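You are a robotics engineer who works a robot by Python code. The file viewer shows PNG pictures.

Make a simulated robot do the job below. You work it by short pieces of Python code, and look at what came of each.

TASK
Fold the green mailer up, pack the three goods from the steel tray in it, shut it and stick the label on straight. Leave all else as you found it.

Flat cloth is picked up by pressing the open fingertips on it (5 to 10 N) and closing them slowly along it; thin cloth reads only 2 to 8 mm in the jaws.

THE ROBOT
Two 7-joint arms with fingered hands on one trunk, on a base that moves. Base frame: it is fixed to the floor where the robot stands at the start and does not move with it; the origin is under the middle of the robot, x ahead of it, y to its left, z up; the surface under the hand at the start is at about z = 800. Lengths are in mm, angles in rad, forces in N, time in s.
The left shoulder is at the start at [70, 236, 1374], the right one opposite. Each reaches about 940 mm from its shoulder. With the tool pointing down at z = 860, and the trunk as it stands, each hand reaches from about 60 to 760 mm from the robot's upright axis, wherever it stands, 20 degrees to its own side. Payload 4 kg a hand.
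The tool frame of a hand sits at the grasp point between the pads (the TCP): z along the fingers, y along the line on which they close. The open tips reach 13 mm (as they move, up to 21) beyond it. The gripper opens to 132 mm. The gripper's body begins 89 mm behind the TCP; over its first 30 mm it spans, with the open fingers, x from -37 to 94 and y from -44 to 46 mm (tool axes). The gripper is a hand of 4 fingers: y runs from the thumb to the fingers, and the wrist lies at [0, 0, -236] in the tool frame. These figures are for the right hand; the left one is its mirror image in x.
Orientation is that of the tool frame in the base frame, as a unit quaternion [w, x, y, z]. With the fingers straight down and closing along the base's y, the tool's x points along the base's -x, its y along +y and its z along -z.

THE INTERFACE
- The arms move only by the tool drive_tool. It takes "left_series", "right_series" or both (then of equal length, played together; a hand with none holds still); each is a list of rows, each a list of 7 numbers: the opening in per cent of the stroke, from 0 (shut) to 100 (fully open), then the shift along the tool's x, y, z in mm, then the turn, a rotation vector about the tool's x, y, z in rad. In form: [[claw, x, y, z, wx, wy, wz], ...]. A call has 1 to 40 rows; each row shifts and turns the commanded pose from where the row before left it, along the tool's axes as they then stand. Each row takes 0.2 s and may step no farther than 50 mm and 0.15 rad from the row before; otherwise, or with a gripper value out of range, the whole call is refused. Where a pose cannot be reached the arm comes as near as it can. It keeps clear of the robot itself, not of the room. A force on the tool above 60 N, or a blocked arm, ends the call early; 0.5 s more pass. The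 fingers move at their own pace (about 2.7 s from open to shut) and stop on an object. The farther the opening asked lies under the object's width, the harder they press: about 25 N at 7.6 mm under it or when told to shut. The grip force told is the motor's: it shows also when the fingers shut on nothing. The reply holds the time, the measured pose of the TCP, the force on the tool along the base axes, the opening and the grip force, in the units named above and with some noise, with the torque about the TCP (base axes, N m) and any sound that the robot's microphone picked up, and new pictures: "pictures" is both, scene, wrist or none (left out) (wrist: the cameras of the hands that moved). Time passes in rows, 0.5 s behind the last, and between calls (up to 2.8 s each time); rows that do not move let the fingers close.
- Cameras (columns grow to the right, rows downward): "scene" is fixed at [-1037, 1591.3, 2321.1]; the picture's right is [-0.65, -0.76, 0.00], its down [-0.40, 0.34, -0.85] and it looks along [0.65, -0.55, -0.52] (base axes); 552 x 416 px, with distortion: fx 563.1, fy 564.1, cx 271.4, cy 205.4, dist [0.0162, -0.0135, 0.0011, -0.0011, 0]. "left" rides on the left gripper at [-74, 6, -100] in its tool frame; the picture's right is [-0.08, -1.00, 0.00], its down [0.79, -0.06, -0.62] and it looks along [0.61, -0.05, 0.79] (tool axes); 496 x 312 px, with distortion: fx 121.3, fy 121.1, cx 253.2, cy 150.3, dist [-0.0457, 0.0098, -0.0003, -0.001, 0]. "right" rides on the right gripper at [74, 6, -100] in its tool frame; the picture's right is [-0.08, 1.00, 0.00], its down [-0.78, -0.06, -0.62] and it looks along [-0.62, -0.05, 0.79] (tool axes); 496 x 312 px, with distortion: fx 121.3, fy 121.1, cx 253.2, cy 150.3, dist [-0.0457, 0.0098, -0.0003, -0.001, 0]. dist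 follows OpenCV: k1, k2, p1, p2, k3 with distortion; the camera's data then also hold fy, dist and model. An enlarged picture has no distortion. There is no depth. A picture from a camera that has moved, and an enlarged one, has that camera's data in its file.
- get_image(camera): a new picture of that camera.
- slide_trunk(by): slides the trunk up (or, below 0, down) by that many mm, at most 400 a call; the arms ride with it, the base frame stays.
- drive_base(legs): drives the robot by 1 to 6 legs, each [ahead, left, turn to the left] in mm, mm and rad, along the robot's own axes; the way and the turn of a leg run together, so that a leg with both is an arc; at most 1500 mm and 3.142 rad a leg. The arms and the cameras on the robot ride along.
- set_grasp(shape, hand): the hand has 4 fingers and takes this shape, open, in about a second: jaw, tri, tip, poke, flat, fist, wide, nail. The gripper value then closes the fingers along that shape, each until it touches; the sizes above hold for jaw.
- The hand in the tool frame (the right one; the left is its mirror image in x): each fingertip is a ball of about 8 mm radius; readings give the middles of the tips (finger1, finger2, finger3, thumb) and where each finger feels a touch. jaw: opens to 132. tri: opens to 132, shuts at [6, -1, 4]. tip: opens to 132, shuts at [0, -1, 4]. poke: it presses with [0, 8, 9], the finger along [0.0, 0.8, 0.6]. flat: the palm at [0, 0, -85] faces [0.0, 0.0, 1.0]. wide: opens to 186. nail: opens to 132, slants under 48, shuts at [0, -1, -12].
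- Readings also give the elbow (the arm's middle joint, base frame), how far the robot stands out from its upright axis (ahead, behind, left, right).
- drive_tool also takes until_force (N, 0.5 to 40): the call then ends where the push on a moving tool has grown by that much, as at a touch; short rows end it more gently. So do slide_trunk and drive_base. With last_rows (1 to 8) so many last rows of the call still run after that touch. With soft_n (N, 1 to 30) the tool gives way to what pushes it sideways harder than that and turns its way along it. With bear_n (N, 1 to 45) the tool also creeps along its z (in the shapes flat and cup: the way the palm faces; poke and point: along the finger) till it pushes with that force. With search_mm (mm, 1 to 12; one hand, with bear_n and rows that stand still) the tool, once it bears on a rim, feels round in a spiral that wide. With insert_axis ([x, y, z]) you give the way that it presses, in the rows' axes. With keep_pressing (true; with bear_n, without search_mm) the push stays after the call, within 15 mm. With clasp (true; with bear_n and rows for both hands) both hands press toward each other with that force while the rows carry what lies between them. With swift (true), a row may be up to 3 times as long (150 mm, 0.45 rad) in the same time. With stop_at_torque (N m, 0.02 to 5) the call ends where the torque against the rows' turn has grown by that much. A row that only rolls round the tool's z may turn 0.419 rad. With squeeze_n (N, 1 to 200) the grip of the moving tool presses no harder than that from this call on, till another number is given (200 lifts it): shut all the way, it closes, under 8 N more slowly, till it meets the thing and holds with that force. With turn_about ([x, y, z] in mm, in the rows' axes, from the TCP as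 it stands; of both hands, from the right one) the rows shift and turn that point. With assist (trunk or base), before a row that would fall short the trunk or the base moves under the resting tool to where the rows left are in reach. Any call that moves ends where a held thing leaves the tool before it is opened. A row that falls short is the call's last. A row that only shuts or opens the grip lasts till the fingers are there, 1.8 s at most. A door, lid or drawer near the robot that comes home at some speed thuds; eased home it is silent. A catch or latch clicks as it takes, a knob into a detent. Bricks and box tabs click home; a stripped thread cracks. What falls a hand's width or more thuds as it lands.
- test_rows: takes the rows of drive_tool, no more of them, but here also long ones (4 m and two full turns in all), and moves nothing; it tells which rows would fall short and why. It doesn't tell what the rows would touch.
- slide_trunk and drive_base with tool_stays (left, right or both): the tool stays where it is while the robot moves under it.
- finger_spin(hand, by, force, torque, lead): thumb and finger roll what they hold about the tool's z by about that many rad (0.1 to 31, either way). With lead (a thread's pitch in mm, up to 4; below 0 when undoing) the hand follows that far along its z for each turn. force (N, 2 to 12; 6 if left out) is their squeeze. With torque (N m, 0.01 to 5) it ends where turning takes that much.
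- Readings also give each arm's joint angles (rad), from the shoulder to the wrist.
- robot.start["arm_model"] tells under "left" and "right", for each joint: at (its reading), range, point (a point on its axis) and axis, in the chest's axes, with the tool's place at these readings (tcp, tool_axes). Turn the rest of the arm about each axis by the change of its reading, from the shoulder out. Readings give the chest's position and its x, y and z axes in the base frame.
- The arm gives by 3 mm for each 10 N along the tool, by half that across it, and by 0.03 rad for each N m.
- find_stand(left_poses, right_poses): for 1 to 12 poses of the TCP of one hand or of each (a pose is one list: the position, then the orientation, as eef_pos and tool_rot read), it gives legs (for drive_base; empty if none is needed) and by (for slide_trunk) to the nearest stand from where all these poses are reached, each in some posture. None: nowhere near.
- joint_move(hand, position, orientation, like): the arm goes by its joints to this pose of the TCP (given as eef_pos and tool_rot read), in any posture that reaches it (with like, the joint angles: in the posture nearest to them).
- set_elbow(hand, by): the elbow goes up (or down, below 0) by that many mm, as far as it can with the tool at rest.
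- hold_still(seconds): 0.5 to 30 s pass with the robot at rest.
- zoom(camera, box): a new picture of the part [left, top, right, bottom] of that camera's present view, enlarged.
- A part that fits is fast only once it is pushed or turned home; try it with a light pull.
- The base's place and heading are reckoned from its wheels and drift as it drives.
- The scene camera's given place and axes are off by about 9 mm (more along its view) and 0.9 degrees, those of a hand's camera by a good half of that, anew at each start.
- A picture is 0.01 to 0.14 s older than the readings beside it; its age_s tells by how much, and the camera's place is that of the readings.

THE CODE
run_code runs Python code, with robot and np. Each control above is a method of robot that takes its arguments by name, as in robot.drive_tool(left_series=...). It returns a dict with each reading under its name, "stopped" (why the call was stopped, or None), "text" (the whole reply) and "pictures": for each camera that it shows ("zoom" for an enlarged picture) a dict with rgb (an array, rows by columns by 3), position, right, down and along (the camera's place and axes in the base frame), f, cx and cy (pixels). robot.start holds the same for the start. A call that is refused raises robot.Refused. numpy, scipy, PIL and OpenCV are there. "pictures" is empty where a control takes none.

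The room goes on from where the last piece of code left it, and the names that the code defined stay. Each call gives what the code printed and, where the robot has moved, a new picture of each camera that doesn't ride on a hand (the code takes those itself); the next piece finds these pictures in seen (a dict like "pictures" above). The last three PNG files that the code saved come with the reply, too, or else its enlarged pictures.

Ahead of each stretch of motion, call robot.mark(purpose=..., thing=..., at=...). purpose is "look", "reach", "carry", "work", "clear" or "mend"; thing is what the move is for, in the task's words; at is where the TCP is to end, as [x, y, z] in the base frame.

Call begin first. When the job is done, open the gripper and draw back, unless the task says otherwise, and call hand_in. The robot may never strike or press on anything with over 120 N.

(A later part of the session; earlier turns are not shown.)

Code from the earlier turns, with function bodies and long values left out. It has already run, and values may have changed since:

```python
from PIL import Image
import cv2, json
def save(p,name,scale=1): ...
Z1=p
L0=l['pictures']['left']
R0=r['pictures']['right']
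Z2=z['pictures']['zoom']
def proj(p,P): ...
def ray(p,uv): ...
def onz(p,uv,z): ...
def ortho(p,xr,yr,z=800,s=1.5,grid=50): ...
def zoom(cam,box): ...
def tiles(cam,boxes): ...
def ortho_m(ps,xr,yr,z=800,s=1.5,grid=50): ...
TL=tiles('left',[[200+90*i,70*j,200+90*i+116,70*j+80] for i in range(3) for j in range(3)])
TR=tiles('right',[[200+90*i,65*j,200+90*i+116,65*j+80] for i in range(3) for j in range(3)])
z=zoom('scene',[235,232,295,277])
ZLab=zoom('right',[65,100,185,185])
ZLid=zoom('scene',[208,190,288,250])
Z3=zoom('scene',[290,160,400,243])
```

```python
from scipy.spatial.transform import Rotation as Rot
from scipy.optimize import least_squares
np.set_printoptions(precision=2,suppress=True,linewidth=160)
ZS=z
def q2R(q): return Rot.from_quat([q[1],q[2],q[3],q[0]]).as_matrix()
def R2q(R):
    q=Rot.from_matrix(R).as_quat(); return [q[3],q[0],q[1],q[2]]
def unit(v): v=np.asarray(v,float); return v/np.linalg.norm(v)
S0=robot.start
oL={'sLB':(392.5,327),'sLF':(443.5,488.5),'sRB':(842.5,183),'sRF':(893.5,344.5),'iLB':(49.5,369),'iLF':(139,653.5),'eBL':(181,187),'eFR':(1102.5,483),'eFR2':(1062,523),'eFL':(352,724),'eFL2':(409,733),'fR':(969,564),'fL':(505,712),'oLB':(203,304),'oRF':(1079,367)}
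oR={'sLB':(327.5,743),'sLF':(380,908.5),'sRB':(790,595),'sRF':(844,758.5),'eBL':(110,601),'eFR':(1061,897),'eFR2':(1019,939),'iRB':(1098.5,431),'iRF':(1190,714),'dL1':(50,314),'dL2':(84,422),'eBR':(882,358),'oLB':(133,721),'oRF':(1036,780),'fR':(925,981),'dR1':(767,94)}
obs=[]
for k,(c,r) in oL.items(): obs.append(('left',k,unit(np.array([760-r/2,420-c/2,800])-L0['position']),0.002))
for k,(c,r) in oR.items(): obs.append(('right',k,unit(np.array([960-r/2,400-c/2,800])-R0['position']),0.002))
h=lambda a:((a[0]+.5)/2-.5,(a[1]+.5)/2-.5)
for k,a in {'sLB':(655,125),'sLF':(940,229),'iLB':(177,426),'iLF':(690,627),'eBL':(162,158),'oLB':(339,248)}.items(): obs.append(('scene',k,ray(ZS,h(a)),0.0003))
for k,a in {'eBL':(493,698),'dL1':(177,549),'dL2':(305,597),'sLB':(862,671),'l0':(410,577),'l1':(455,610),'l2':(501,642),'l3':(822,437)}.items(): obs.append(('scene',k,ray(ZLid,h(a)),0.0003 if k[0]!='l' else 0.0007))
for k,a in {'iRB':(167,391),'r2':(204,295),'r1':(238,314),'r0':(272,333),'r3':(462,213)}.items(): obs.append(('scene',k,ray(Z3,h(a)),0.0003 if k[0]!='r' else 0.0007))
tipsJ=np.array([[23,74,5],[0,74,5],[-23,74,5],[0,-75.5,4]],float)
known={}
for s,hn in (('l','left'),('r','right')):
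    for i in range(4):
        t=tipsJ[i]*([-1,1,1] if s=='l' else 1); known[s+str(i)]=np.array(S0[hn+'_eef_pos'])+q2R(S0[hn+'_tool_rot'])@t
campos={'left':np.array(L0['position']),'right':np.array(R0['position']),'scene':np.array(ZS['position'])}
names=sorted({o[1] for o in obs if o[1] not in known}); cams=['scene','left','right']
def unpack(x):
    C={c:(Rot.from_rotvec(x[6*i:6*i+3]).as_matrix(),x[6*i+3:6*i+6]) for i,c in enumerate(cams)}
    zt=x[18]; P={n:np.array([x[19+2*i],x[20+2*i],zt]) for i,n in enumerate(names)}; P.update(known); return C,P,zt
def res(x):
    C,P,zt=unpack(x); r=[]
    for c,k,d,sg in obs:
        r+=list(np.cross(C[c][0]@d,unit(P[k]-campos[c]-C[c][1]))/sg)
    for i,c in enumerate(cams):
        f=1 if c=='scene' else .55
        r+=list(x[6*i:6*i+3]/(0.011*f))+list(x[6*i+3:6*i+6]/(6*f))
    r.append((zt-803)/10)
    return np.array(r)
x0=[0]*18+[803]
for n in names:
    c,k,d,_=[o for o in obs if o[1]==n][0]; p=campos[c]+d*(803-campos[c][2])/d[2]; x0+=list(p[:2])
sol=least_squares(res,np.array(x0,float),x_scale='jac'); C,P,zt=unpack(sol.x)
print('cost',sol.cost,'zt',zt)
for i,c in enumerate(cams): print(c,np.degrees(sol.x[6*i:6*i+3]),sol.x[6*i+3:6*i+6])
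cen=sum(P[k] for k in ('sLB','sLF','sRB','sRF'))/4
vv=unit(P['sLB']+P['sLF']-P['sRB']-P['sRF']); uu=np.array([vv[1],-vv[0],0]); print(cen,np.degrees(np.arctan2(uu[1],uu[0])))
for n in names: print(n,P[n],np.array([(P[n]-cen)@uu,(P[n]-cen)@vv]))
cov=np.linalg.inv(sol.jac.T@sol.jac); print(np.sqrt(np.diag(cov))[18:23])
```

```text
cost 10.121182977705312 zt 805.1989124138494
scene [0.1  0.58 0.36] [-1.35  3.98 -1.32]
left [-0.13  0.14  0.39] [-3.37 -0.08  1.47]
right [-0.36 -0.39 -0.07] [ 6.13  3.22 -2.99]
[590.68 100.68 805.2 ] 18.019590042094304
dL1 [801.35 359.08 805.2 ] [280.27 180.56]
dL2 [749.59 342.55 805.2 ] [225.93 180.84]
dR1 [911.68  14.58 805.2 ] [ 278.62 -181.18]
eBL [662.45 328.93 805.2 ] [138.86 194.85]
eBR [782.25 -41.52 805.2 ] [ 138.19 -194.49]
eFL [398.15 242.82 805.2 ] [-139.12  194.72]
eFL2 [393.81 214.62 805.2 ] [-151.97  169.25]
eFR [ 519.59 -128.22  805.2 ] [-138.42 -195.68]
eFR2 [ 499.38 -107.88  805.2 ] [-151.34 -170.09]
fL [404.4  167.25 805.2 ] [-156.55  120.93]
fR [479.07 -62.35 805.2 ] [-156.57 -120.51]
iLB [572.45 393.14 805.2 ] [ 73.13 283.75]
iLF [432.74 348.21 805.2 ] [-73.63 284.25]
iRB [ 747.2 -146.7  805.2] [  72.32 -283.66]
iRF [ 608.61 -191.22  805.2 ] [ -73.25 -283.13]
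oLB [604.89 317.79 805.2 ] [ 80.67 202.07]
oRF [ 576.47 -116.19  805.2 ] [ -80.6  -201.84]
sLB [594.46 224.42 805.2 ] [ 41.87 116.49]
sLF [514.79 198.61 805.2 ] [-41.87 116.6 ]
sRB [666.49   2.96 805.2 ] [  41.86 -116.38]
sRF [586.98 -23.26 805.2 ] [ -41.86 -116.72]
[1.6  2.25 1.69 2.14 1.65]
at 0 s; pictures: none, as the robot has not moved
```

```python
CAL={'scene':(C['scene'][0],C['scene'][1].copy())}
for hn in ('left','right'):
    Rt=q2R(S0[hn+'_tool_rot']); CAL[hn]=(Rt.T@C[hn][0]@Rt, Rt.T@C[hn][1])
NOM={}
for hn,p in (('left',L0),('right',R0)):
    Rt=q2R(S0[hn+'_tool_rot']); NOM[hn]=Rt.T@np.stack([p['right'],p['down'],p['along']],1)
def cal(p,cam):
    q=dict(p); A=np.stack([p['right'],p['down'],p['along']],1)
    if cam=='scene': dR,dp=CAL[cam]
    else:
        Rt=A@np.linalg.inv(NOM[cam]); dR=Rt@CAL[cam][0]@np.linalg.inv(Rt); dp=Rt@CAL[cam][1]
    A=dR@A; q['right'],q['down'],q['along']=A[:,0],A[:,1],A[:,2]; q['position']=np.array(p['position'])+dp; return q
BOX={'c':np.array([cen[0],cen[1],802.2]),'a':np.radians(18.02)}
def RB(): return Rot.from_euler('z',BOX['a']).as_matrix()
def B(p): return BOX['c']+np.asarray(p,float)@RB().T
def Bi(p): return (np.asarray(p,float)-BOX['c'])@RB()
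def orthoB(ps,ur,vr,w=3,s=2,grid=50):
    us=np.arange(ur[1],ur[0],-1/s); vs=np.arange(vr[1],vr[0],-1/s)
    X,Y=np.meshgrid(us,vs,indexing='ij'); Pp=B(np.stack([X.ravel(),Y.ravel(),np.full(X.size,w)],1))
    im=np.zeros(X.shape+(3,),np.uint8)
    for p in ps:
        uv=proj(p,Pp).reshape(X.shape+(2,)).astype(np.float32); hh,ww=p['rgb'].shape[:2]
        m=(uv[...,0]>1)&(uv[...,0]<ww-2)&(uv[...,1]>1)&(uv[...,1]<hh-2)
        t=cv2.remap(np.asarray(p['rgb']).astype(np.uint8),uv[...,0],uv[...,1],cv2.INTER_CUBIC); im[m]=t[m]
    im=(255*(im/255.)**0.7).astype(np.uint8)
    if grid:
        ov=im.copy()
        for x in range(int(np.ceil(ur[0]/grid))*grid,int(ur[1])+1,grid):
            r=int(round((ur[1]-x)*s)); cv2.line(ov,(0,r),(im.shape[1],r),(255,255,0),1); cv2.putText(im,str(x),(2,r-2),0,0.4,(255,0,0),1)
        for y in range(int(np.ceil(vr[0]/grid))*grid,int(vr[1])+1,grid):
            c=int(round((vr[1]-y)*s)); cv2.line(ov,(c,0),(c,im.shape[0]),(255,255,0),1); cv2.putText(im,str(y),(c+2,12),0,0.4,(255,0,0),1)
        im=cv2.addWeighted(ov,0.15,im,0.85,0)
    return im
Image.fromarray(orthoB([cal(t,'scene') for t in (Z1,ZLid,ZS)],(-200,450),(-320,320),s=2)).save('o1.png')
Image.fromarray(orthoB([cal(t,'left') for t in TL],(-170,180),(0,300),s=4)).save('o2.png')
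SC=cal(S0['pictures']['scene'],'scene')
Image.fromarray(orthoB([SC,cal(Z2,'scene'),cal(Z1,'scene')],(-300,550),(-600,800),w=0,s=0.9,grid=100)).save('o3.png')
```

```text
at 0 s; pictures: o1.png, o2.png, o3.png
```

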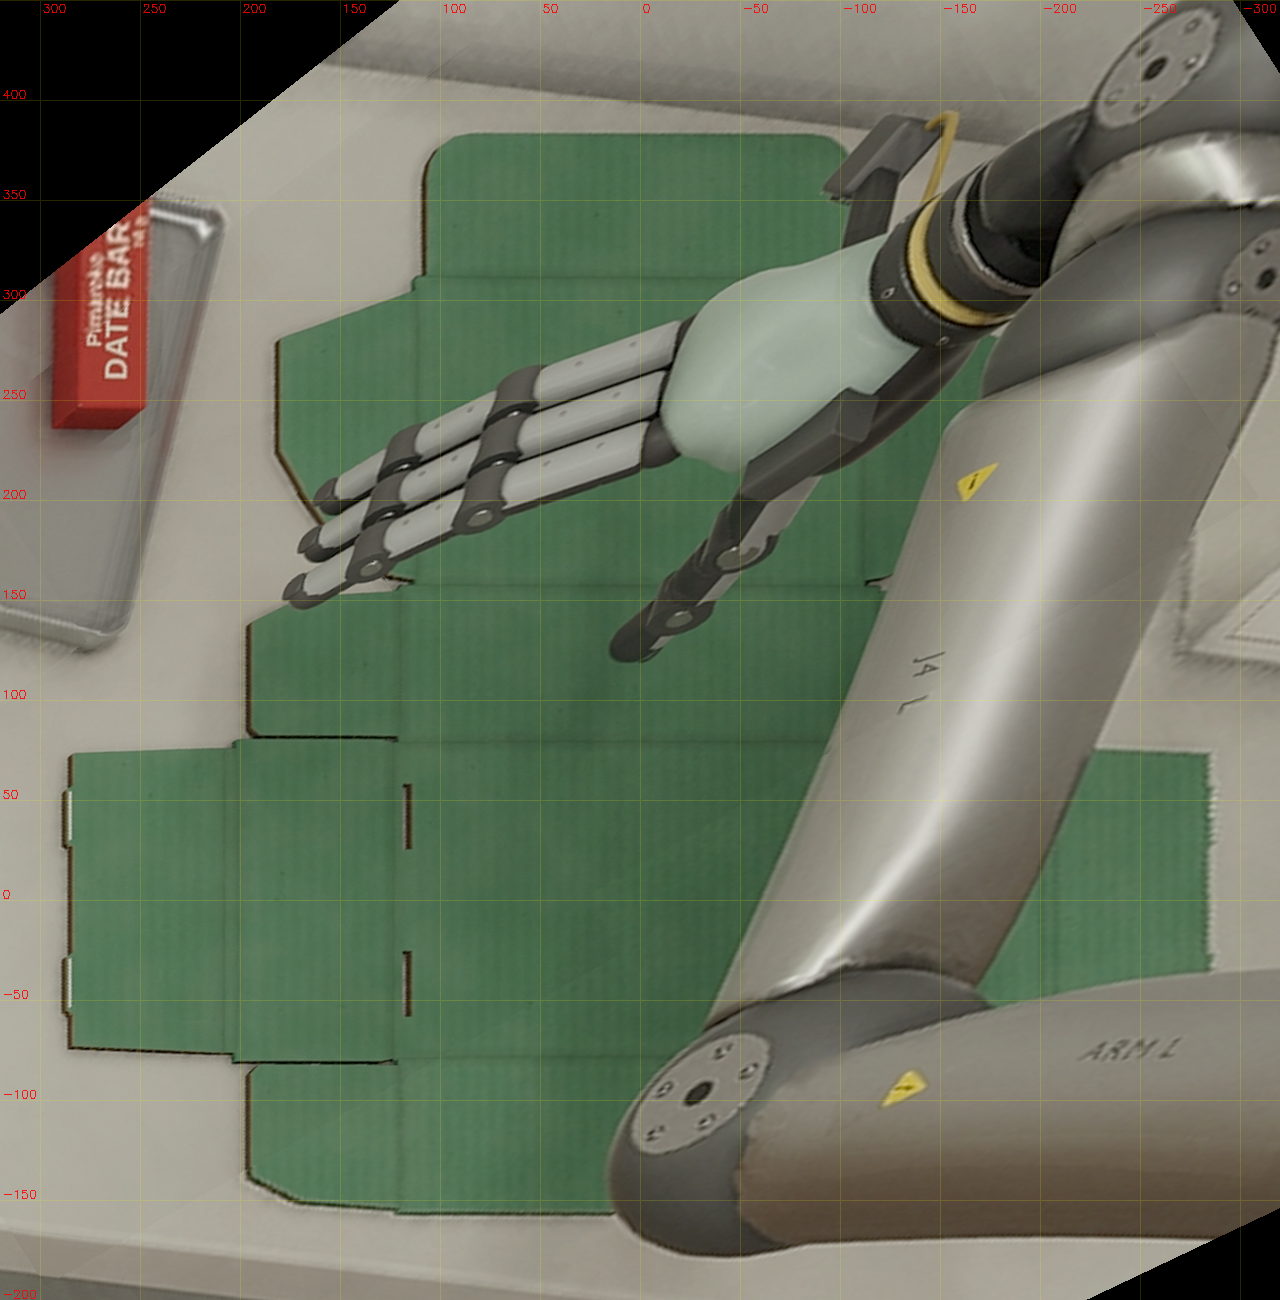

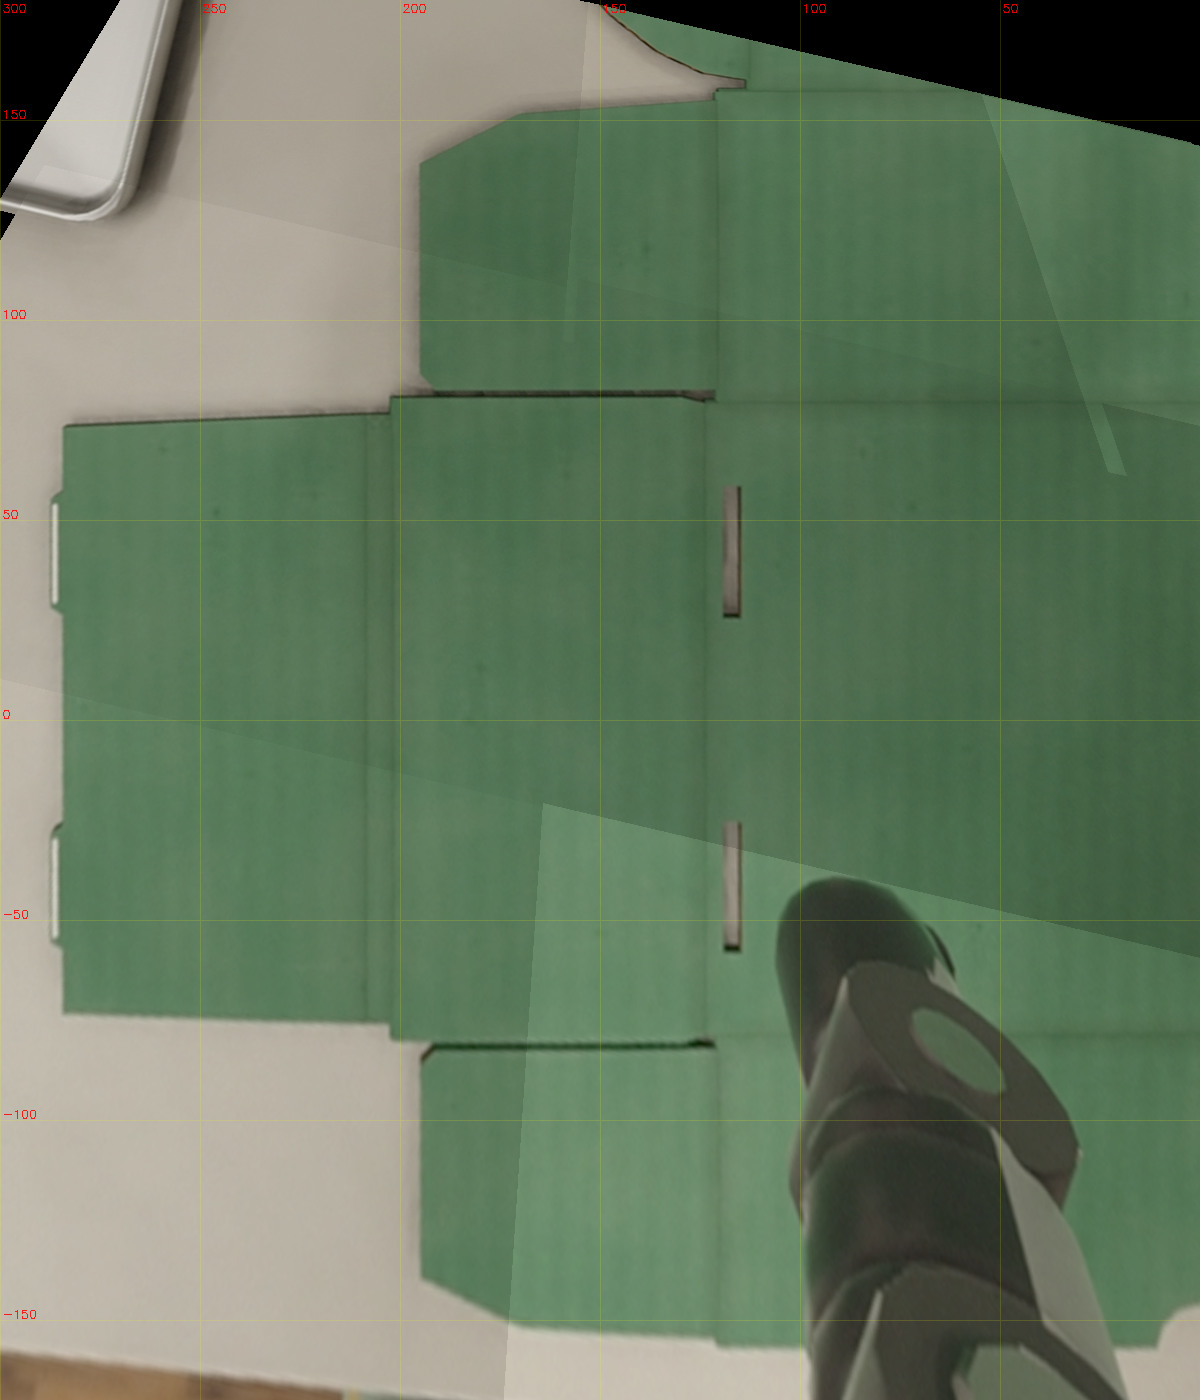

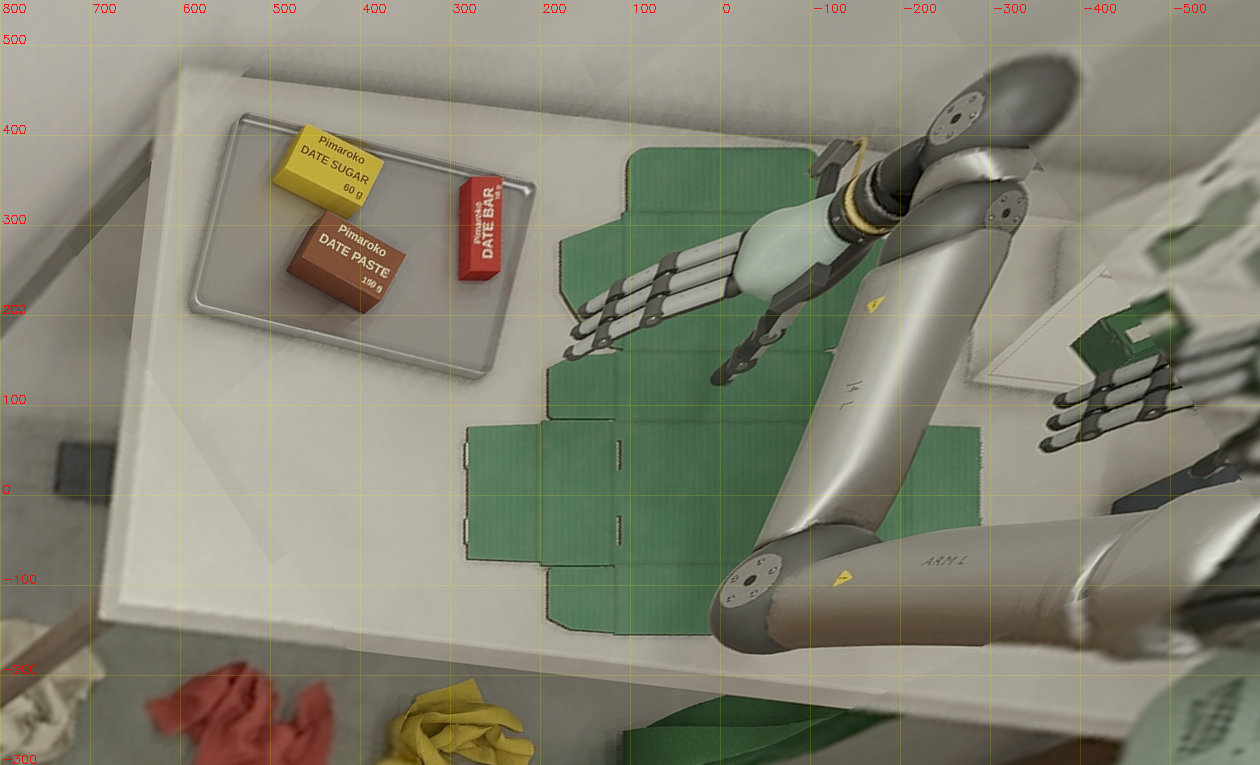

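```python
a=zoom('scene',[232,221,250,238]); b=zoom('scene',[258,211,276,226])
c=zoom('left',[140,100,205,165]); d=zoom('left',[300,135,360,195])
Image.fromarray(np.vstack([a['rgb'],b['rgb']]).astype(np.uint8)).save('z1.png')
im=np.vstack([c['rgb'],d['rgb']]); im=(255*(im/255.)**0.6).astype(np.uint8)
Image.fromarray(im).resize((992,1248),Image.LANCZOS).save('z2.png')
print(S0['text'][:300])
```

```text
time_s: 0.0
left_eef_pos: [584.3, 326.8, 919.5]
left_tool_rot: [-0.001, 0.0, 1.0, 0.001]
left_wrist_force: [0.5, 0.1, -0.5]
left_ft_torque: [-0.02, 0.02, -0.02]
left_opening: 131.6
left_grip_force: 0.0
left_shape: jaw
left_fingertips: [[-23.0, 74.0, 5.4], [0.6, 73.7, 5.2], [23.7, 73.8, 4.7], [0.6, -
at 0 s; pictures: z1.png, z2.png
```

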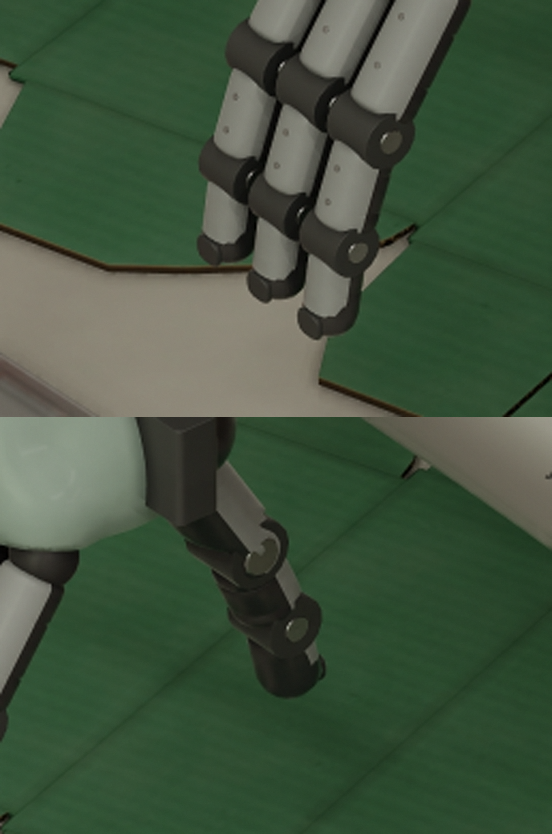

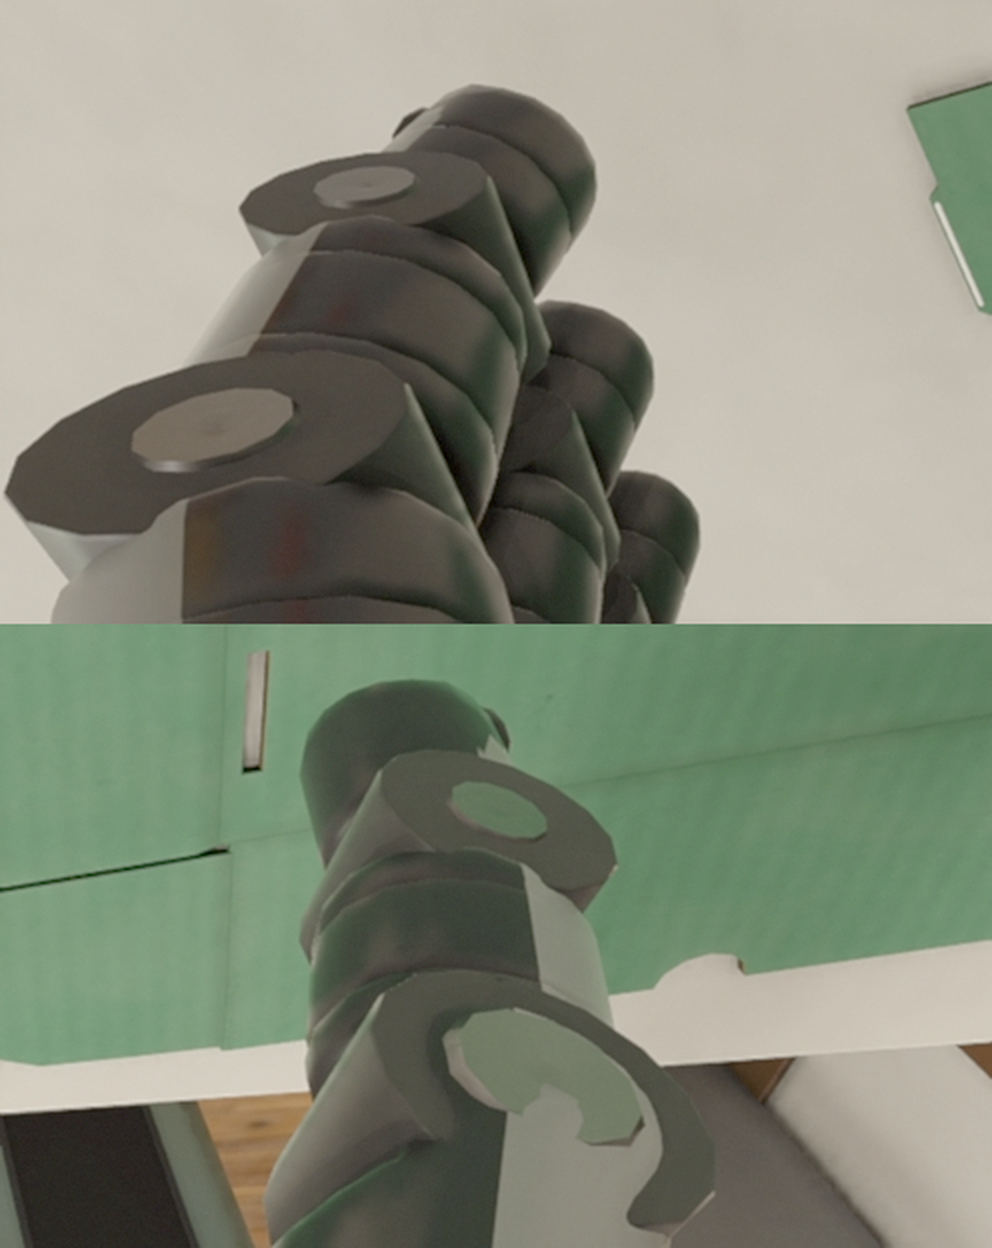

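```python
Rt=q2R(S0['left_tool_rot']); p0=np.array(S0['left_eef_pos'])
def intool(p,uv,x):
    dd=Rt.T@ray(p,uv); o=Rt.T@(p['position']-p0); return o+dd*(x-o[0])/dd[0]
cc=cal(c,'left'); dd_=cal(d,'left')
print('f DIP',intool(cc,(182,92),-33.5),'PIP',intool(cc,(106,215),-34.5),'tip',intool(cc,(256,82),-23))
print('t DIP',intool(dd_,(249,93),-11.5),'PIP',intool(dd_,(272,225),-12.5),'tip',intool(dd_,(200,78),0))
zb=zoom('scene',[270,250,470,400]); save(zb,'z1.png',2); zb=cal(zb,'scene')
im=np.array(Image.open('z1.png'))
for zz,col in ((0,(255,0,0)),(250,(0,255,255))):
    t=np.linspace(0,6.3,100); uv=proj(zb,np.stack([288*np.cos(t),288*np.sin(t),t*0+zz],1))*2
    for a_ in uv: cv2.circle(im,(int(a_[0]),int(a_[1])),1,col,-1)
for zz in (0,150,300,450,802):
    t=np.linspace(-500,600,100); uv=proj(zb,np.stack([414.7-t*np.tan(np.radians(11.7)),t,t*0+zz],1))*2
    for a_ in uv: cv2.circle(im,(int(a_[0]),int(a_[1])),1,(255,255,0),-1)
Image.fromarray(im).save('z1.png')
```

```text
f DIP [-33.5   65.8  -25.99] PIP [-34.5   54.51 -56.28] tip [-23.    72.92   1.76]
t DIP [-11.5  -68.34 -22.52] PIP [-12.5  -54.91 -52.12] tip [  0.   -74.05  -3.11]
at 0 s; pictures: z1.png
```

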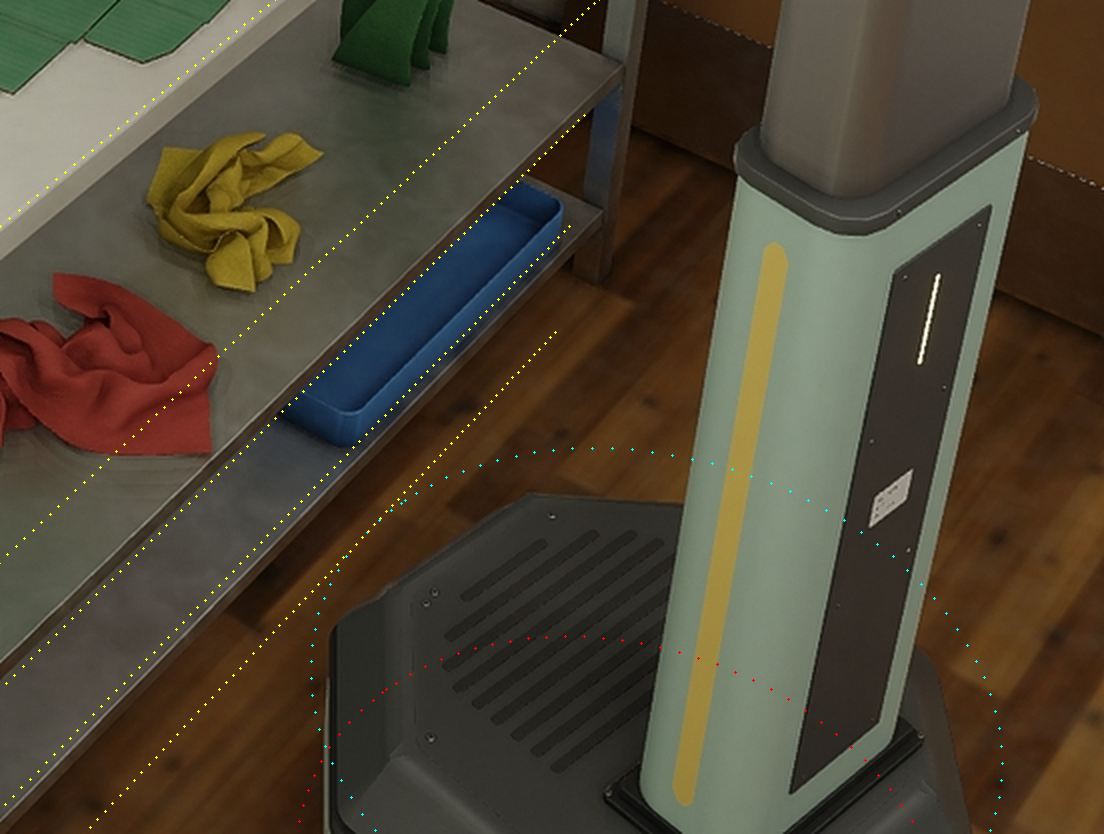

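```python
AM=S0['arm_model']
def fk(hn,q):
    m=AM[hn]; R=np.eye(3); t=np.zeros(3); pts=[]
    for i in range(7):
        p=np.array(m['point'][i]); pts.append(R@p+t)
        Ri=Rot.from_rotvec(unit(m['axis'][i])*(q[i]-m['at'][i])).as_matrix()
        t=t+R@(p-Ri@p); R=R@Ri
    return R@np.array(m['tcp'])+t, R@np.array(m['tool_axes']).T, pts
def ik(hn,p,R,ch,q0,wq=1.0):
    cp,cR=ch; pl=cR.T@(p-cp); Rl=cR.T@R; rg=np.array(AM[hn]['range'])
    q0=np.clip(q0,rg[:,0]+.04,rg[:,1]-.04)
    def f(q):
        a,b,_=fk(hn,q); return np.r_[a-pl,300*Rot.from_matrix(b@Rl.T).as_rotvec(),wq*(q-q0)]
    s=least_squares(f,q0,bounds=(rg[:,0]+.03,rg[:,1]-.03),max_nfev=60)
    return s.x,np.linalg.norm(s.fun[:6]),cp+cR@fk(hn,s.x)[2][3]
U,V,W=np.eye(3)
def ori(zd,yd):
    zd=unit(zd); yd=unit(np.asarray(yd,float)-zd*(zd@yd)); return np.stack([np.cross(yd,zd),yd,zd],1)
def scoop(yaw,tilt,thumb=True):
    d=np.array([np.cos(np.radians(yaw)),np.sin(np.radians(yaw)),0]); t=np.radians(tilt)
    return ori(d*np.sin(t)-W*np.cos(t),(d*np.cos(t)+W*np.sin(t))*(1 if thumb else -1))
th=np.array([0,-30,-12.])
def tp(tip,R,o=th): return (np.array(tip,float)-R@o,R)
tests={'Rhold':('right',(np.array([10,-65,16.]),ori(-W,V))),
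'Lfront':('left',tp((-157,100,10),scoop(0,25))),'Lfront2':('left',tp((-55,100,50),scoop(0,25))),
'Ldust':('left',tp((215,178,10),scoop(-70,25))),'Ldust45':('left',tp((215,178,10),scoop(-70,45))),
'Lside':('left',tp((0,284,10),scoop(-90,25))),'Rside':('right',tp((0,-284,10),scoop(90,25))),
'Rear':('right',tp((90,-180,45),scoop(120,25))),'Lhold':('left',(np.array([0,50,16.]),ori(-W,V))),
'bar':('left',(np.array([262,280,16.]),ori([.35,0,-1],V))),'paste':('left',(np.array([240,430,20.]),ori([.35,.15,-1],[.9,.4,0]))),
'sugar':('left',(np.array([343,448,20.]),ori([.5,.15,-1],[.9,.4,0])))}
for (x,y,a_,dz) in ((84,15,.12,0),(84,15,.12,-120),(84,15,.12,-220)):
    Rz=Rot.from_euler('z',a_).as_matrix(); ch=(np.array([x,y,dz])+Rz@np.array(S0['chest position']),Rz)
    print('stand',x,y,a_,dz)
    for k,(hn,(p,R)) in tests.items():
        q,e,el=ik(hn,B(p),RB()@R,ch,np.array(AM[hn]['at'])); print('  ',k,round(e,1),q,Bi(el).round())
```

```text
stand 84 15 0.12 0
   Rhold 0.0 [ 0.32 -0.14 -0.31  1.3  -0.33 -1.65 -1.1 ] [-339. -140.  256.]
   Lfront 0.0 [ 0.28  0.63 -1.32  2.01  0.04 -1.45  1.5 ] [-268.  452.  288.]
   Lfront2 0.0 [ 0.1   0.42 -0.74  1.94 -0.15 -1.47  1.15] [-315.  403.  250.]
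   Ldust 0.0 [ 0.77  0.12  0.2   0.5  -0.74 -1.02 -0.58] [-126.  290.  348.]
   Ldust45 0.0 [ 0.74  0.15  0.6   0.4  -0.88 -0.91 -0.81] [-135.  312.  339.]
   Lside 0.1 [ 0.29 -0.37  0.92  1.62 -0.47 -1.81 -1.73] [-302.  171.  258.]
   Rside 0.0 [ 0.49 -0.17  0.67  1.13 -0.53 -1.76 -1.73] [-294. -166.  279.]
   Rear 0.0 [ 0.8  -0.13  0.36  0.59 -0.47 -1.69 -1.92] [-213. -187.  353.]
   Lhold 0.0 [ 0.22 -0.05 -0.46  1.47  0.42 -1.7   1.82] [-298.  242.  240.]
   bar 0.0 [ 0.6   0.06  0.19  0.87  0.14 -1.13  1.44] [-169.  276.  305.]
   paste 0.0 [ 0.5   0.35  0.1   0.94 -0.3  -1.13  0.69] [-189.  379.  303.]
   sugar 18.5 [ 0.94  0.33  0.14  0.18 -0.   -0.66  0.3 ] [-92. 352. 406.]
stand 84 15 0.12 -120
   Rhold 0.0 [ 0.34 -0.23 -0.23  1.56 -0.33 -1.98 -1.16] [-327. -112.  146.]
   Lfront 0.0 [-0.01  0.45 -0.78  2.31 -0.35 -1.76  1.4 ] [-349.  420.  130.]
   Lfront2 0.0 [ 0.06  0.22 -0.49  2.18 -0.27 -1.8   0.97] [-334.  344.  112.]
   Ldust 0.0 [ 0.8   0.06  0.41  0.82 -1.22 -1.38 -0.15] [-124.  275.  232.]
   Ldust45 0.0 [ 0.73  0.13  0.55  0.8  -1.39 -1.05 -0.15] [-136.  305.  217.]
   Lside 31.6 [ 0.2  -0.36  0.62  1.93 -0.   -1.98 -1.93] [-324.  173.  132.]
   Rside 26.0 [ 0.47 -0.21  0.46  1.45 -0.   -1.98 -2.06] [-294. -146.  160.]
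   Rear 21.9 [ 0.8  -0.22  0.25  0.93 -0.   -1.98 -2.26] [-211. -154.  236.]
   Lhold 10.2 [ 0.24 -0.09 -0.35  1.74  0.   -1.98  2.12] [-291.  230.  125.]
   bar 0.0 [ 0.6   0.08  0.12  1.21  0.21 -1.47  1.41] [-170.  281.  184.]
   paste 0.0 [ 0.51  0.3   0.27  1.26 -0.38 -1.48  0.63] [-186.  366.  181.]
   sugar 0.0 [ 0.82  0.39  0.08  0.72 -0.26 -1.1   0.59] [-116.  377.  257.]
stand 84 15 0.12 -220
   Rhold 63.8 [ 0.39 -0.16 -0.37  1.69 -0.   -1.98 -1.36] [-315. -133.   48.]
   Lfront 17.1 [ 0.12  0.44 -0.83  2.48 -0.   -1.98  1.09] [-310.  408.   33.]
   Lfront2 24.6 [ 0.18  0.23 -0.53  2.32  0.   -1.98  0.75] [-293.  339.   21.]
   Ldust 0.0 [ 0.87 -0.21  0.75  1.17 -0.92 -1.87 -0.57] [-130.  188.  149.]
   Ldust45 0.0 [ 0.97 -0.33  1.22  1.26 -0.93 -1.87 -0.87] [-129.  155.  171.]
   Lside 92.5 [ 0.14 -0.37  0.47  2.14  0.05 -1.98 -1.85] [-341.  168.   30.]
   Rside 91.9 [ 0.49 -0.25  0.41  1.59  0.   -1.98 -1.99] [-287. -134.   66.]
   Rear 33.4 [ 1.31 -0.02  0.71  0.06 -1.31 -1.98 -1.  ] [-152. -249.  284.]
   Lhold 76.5 [ 0.25 -0.09 -0.35  1.89  0.   -1.98  2.12] [-289.  229.   25.]
   bar 0.0 [ 0.68  0.12  0.07  1.35  0.22 -1.71  1.43] [-148.  291.  104.]
   paste 0.0 [ 0.62  0.26  0.34  1.4  -0.35 -1.72  0.53] [-161.  351.   99.]
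   sugar 0.0 [ 0.85  0.39  0.17  0.94 -0.33 -1.36  0.59] [-110.  377.  166.]
at 0 s; pictures: none, as the robot has not moved
```

```python
ST=dict(S0)
def upd(r):
    for k,v in r.items():
        if k not in('text','pictures'): ST[k]=v
    return r
robot.mark(purpose='reach',thing='green mailer',at=[689,-29,966])
r=upd(robot.drive_base(legs=[[85,10,0.12]])); print(r['text'])
save(zoom('scene',[270,112,350,200]),'z1.png',2)
```

```text
time_s: 1.8
left_eef_pos: [627.9, 409.5, 920.9]
left_tool_rot: [-0.001, -0.059, 0.998, -0.001]
left_wrist_force: [0.1, 0.5, 0.1]
left_ft_torque: [-0.03, 0.0, 0.02]
left_opening: 131.6
left_grip_force: 0.0
left_shape: jaw
left_fingertips: [[-23.0, 74.0, 5.4], [0.6, 73.7, 5.2], [23.7, 73.8, 4.7], [0.6, -76.1, 4.5]]
left_joint angles: [0.414, 0.099, 0.103, 1.487, 0.148, -1.911, 1.297]
left_elbow: [290.0, 315.3, 1070.0]
right_eef_pos: [688.6, -29.5, 965.9]
right_tool_rot: [-0.001, -0.058, 0.998, 0.0]
right_wrist_force: [0.3, -0.7, -0.6]
right_ft_torque: [-0.01, -0.02, 0.0]
right_opening: 132.0
right_grip_force: 0.1
right_shape: jaw
right_fingertips: [[23.1, 74.0, 5.1], [0.1, 75.0, 4.4], [-22.3, 74.0, 4.9], [0.5, -74.6, 3.6]]
right_joint angles: [0.489, -0.18, -0.059, 1.485, -0.318, -2.007, -1.143]
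right_elbow: [362.1, -124.9, 1086.4]
trunk travel left (down, up): [-853.0, 87.0]
robot x, y, heading: [88.0, 15.7, 0.121]
stands out: [686.0, 288.0, 411.0, 301.0]
chest position: [88.6, 17.1, 1373.1]
chest axes: [[0.9931, 0.1175, -0.0038], [-0.1175, 0.9931, -0.0008], [0.0037, 0.0013, 1.0]]
at 2 s; pictures: scene, z1.png
```

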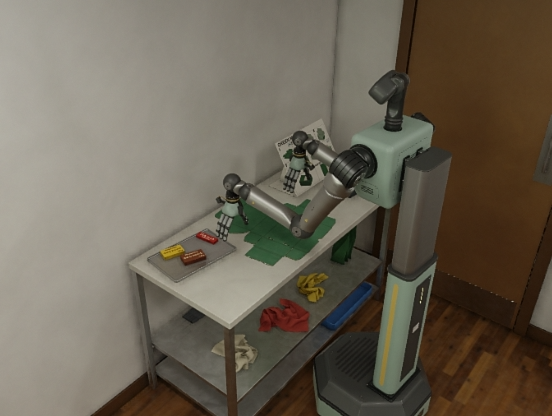

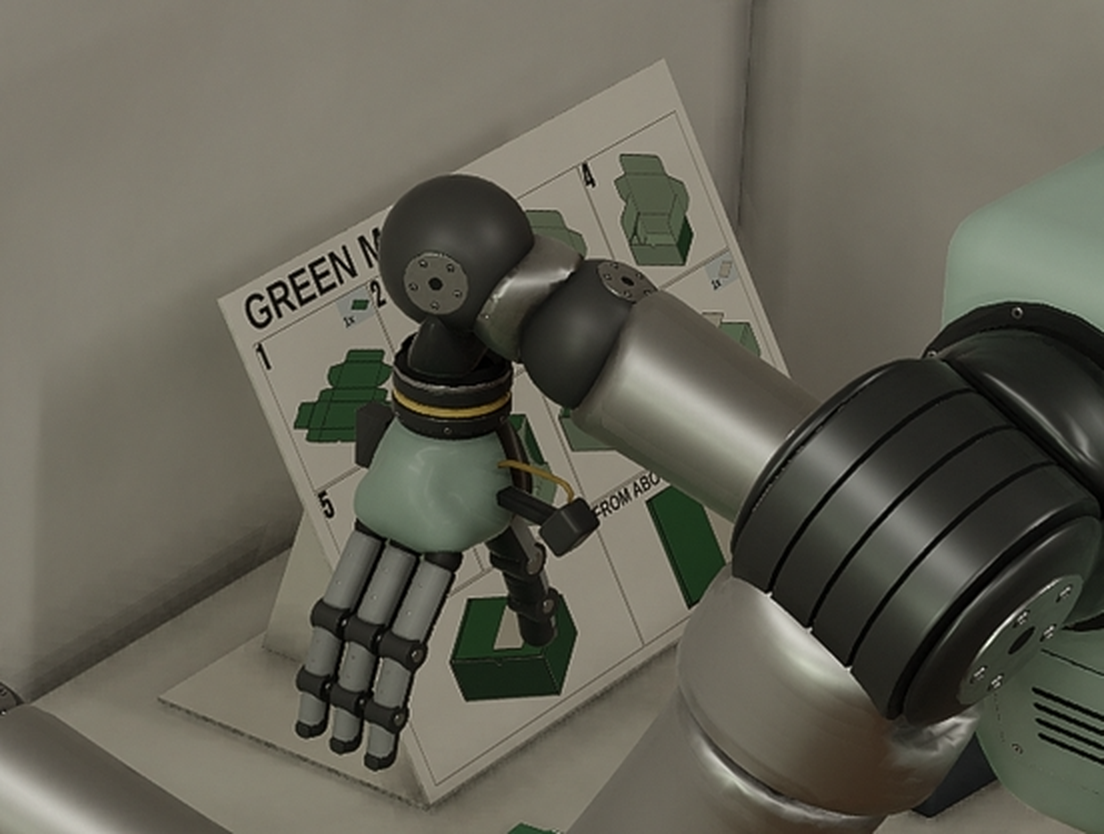

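```python
# panel model: flat coordinates, hinge = (point, axis); positive angle folds up/in
def mir(pts,su,sv): return [(su*a,sv*b) for a,b in pts]
PAN={'base':(None,None,[(79.2,123.5),(79.2,-123.5),(-79.2,-123.5),(-79.2,123.5)]),
'F':('base',((-79.2,0),(0,1)),[(-79.2,121),(-157,121),(-157,-121),(-79.2,-121)]),
'K':('base',((79.2,0),(0,-1)),[(79.2,121),(157.5,121),(157.5,-121),(79.2,-121)]),
'lid':('K',((157.5,0),(0,-1)),[(157.5,112.5),(312,112.5),(312,-112.5),(157.5,-112.5)]),
'tuck':('lid',((312,0),(0,-1)),[(312,108),(364,108),(377,102),(383,88),(383,-88),(377,-102),(364,-108),(312,-108)])}
ear=[(82,121),(82,191),(86,195),(139,195),(151.5,170),(155,121)]
for n,sv in (('L',1),('R',-1)):
    PAN['eF'+n]=('F',((0,121*sv),(sv,0)),mir(ear,-1,sv)); PAN['eK'+n]=('K',((0,121*sv),(sv,0)),mir(ear,1,sv))
    PAN['o'+n]=('base',((0,123.5*sv),(sv,0)),mir([(80.7,123.5),(80.7,202.5),(-80.7,202.5),(-80.7,123.5)],1,sv))
    PAN['s'+n]=('o'+n,((0,202.5*sv),(sv,0)),mir([(76.5,202.5),(76.5,208.5),(-76.5,208.5),(-76.5,202.5)],1,sv))
    PAN['i'+n]=('s'+n,((0,208.5*sv),(sv,0)),mir([(76.3,208.5),(73.4,284),(57,284),(55,287),(28,287),(26.5,284),(-26.5,284),(-28,287),(-55,287),(-57,284),(-73.4,284),(-76.3,208.5)],1,sv))
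    PAN['d'+n]=('lid',((0,112.5*sv),(sv,0)),mir([(160,112.5),(162,125),(175,148),(198,167),(226,181),(280,181),(305,112.5)],1,sv))
ANG={k:0. for k in PAN}
HW=1.4
def panT(n,A):
    par,hg,_=PAN[n]
    if par is None: return np.eye(3),np.zeros(3)
    R,t=panT(par,A); p=np.array([*hg[0],HW]); Ri=Rot.from_rotvec(np.array([*hg[1],0.])*np.radians(A[n])).as_matrix()
    return R@Ri,t+R@(p-Ri@p)
def PP(n,pt,A=None,w=2.8):
    R,t=panT(n,A or ANG); pt=np.atleast_2d(np.array(pt,float))
    if pt.shape[1]==2: pt=np.c_[pt,np.full(len(pt),w)]
    return (pt@R.T+t).squeeze()
def polys(A=None):
    out={n:PP(n,PAN[n][2],A) for n in PAN}
    for su in(1,-1):
        for sv in (1,-1): out['slot%d%d'%(su,sv)]=PP('base',mir([(25.8,114.7),(58,114.7),(58,118.9),(25.8,118.9)],su,sv),A)
    return out
def overlay(p,name,A=None,sc=2,gam=0.7,only=None,pts=None):
    im=np.asarray(p['rgb']).astype(np.uint8); im=cv2.resize(im,None,fx=sc,fy=sc,interpolation=cv2.INTER_CUBIC); im=(255*(im/255.)**gam).astype(np.uint8)
    for n,pl in polys(A).items():
        if only is not None and n not in only: continue
        for a,b in zip(pl,np.roll(pl,-1,0)):
            t=np.linspace(0,1,max(2,int(np.linalg.norm(a-b)/3)))[:,None]; uv=(proj(p,B(a+(b-a)*t))+.5)*sc-.5
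            for c_ in uv:
                if 0<=c_[0]<im.shape[1]-1 and 0<=c_[1]<im.shape[0]-1: cv2.circle(im,(int(round(c_[0])),int(round(c_[1]))),1,(255,60,255),-1)
    if pts is not None:
        for c_ in (proj(p,B(pts))+.5)*sc-.5: cv2.circle(im,(int(c_[0]),int(c_[1])),4,(255,255,0),1)
    if name: Image.fromarray(im).save(name)
    return im
def img(cam): return cal(robot.get_image(camera=cam)['pictures'][cam],cam)
def cz(cam,box): return cal(zoom(cam,box),cam)
R1=img('right'); L1=img('left')
Image.fromarray(np.vstack([overlay(R1,None),overlay(L1,None)])).save('o1.png')
```

```text
at 2 s; pictures: o1.png
```

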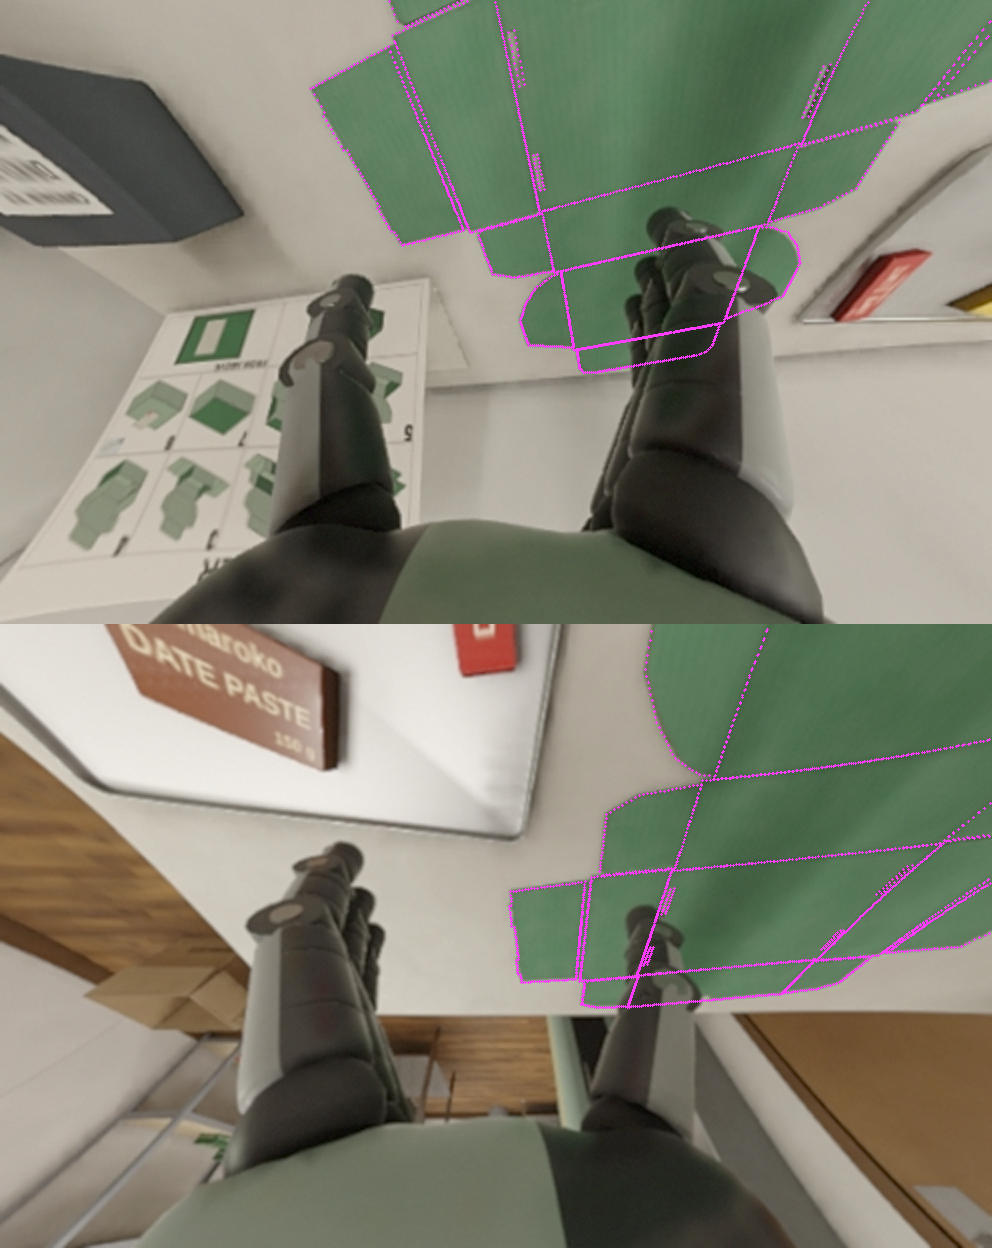

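```python
zc=cz('right',[20,140,150,285]); Image.fromarray(np.rot90(zc['rgb'],2).astype(np.uint8)).resize((992,624),Image.LANCZOS).save('z1.png')
zc2=cz('right',[75,148,140,190]); Image.fromarray(np.rot90(zc2['rgb'],2).astype(np.uint8)).resize((992,624),Image.LANCZOS).save('z2.png')
GL1=cz('left',[40,0,280,120]); GR1=cz('right',[395,90,496,170]); LabR1=cz('right',[0,20,130,130])
Image.fromarray(np.vstack([GL1['rgb'],GR1['rgb'],LabR1['rgb']]).astype(np.uint8)).resize((744,1404),Image.LANCZOS).save('z3.png')
```

```text
at 2 s; pictures: z1.png, z2.png, z3.png
```

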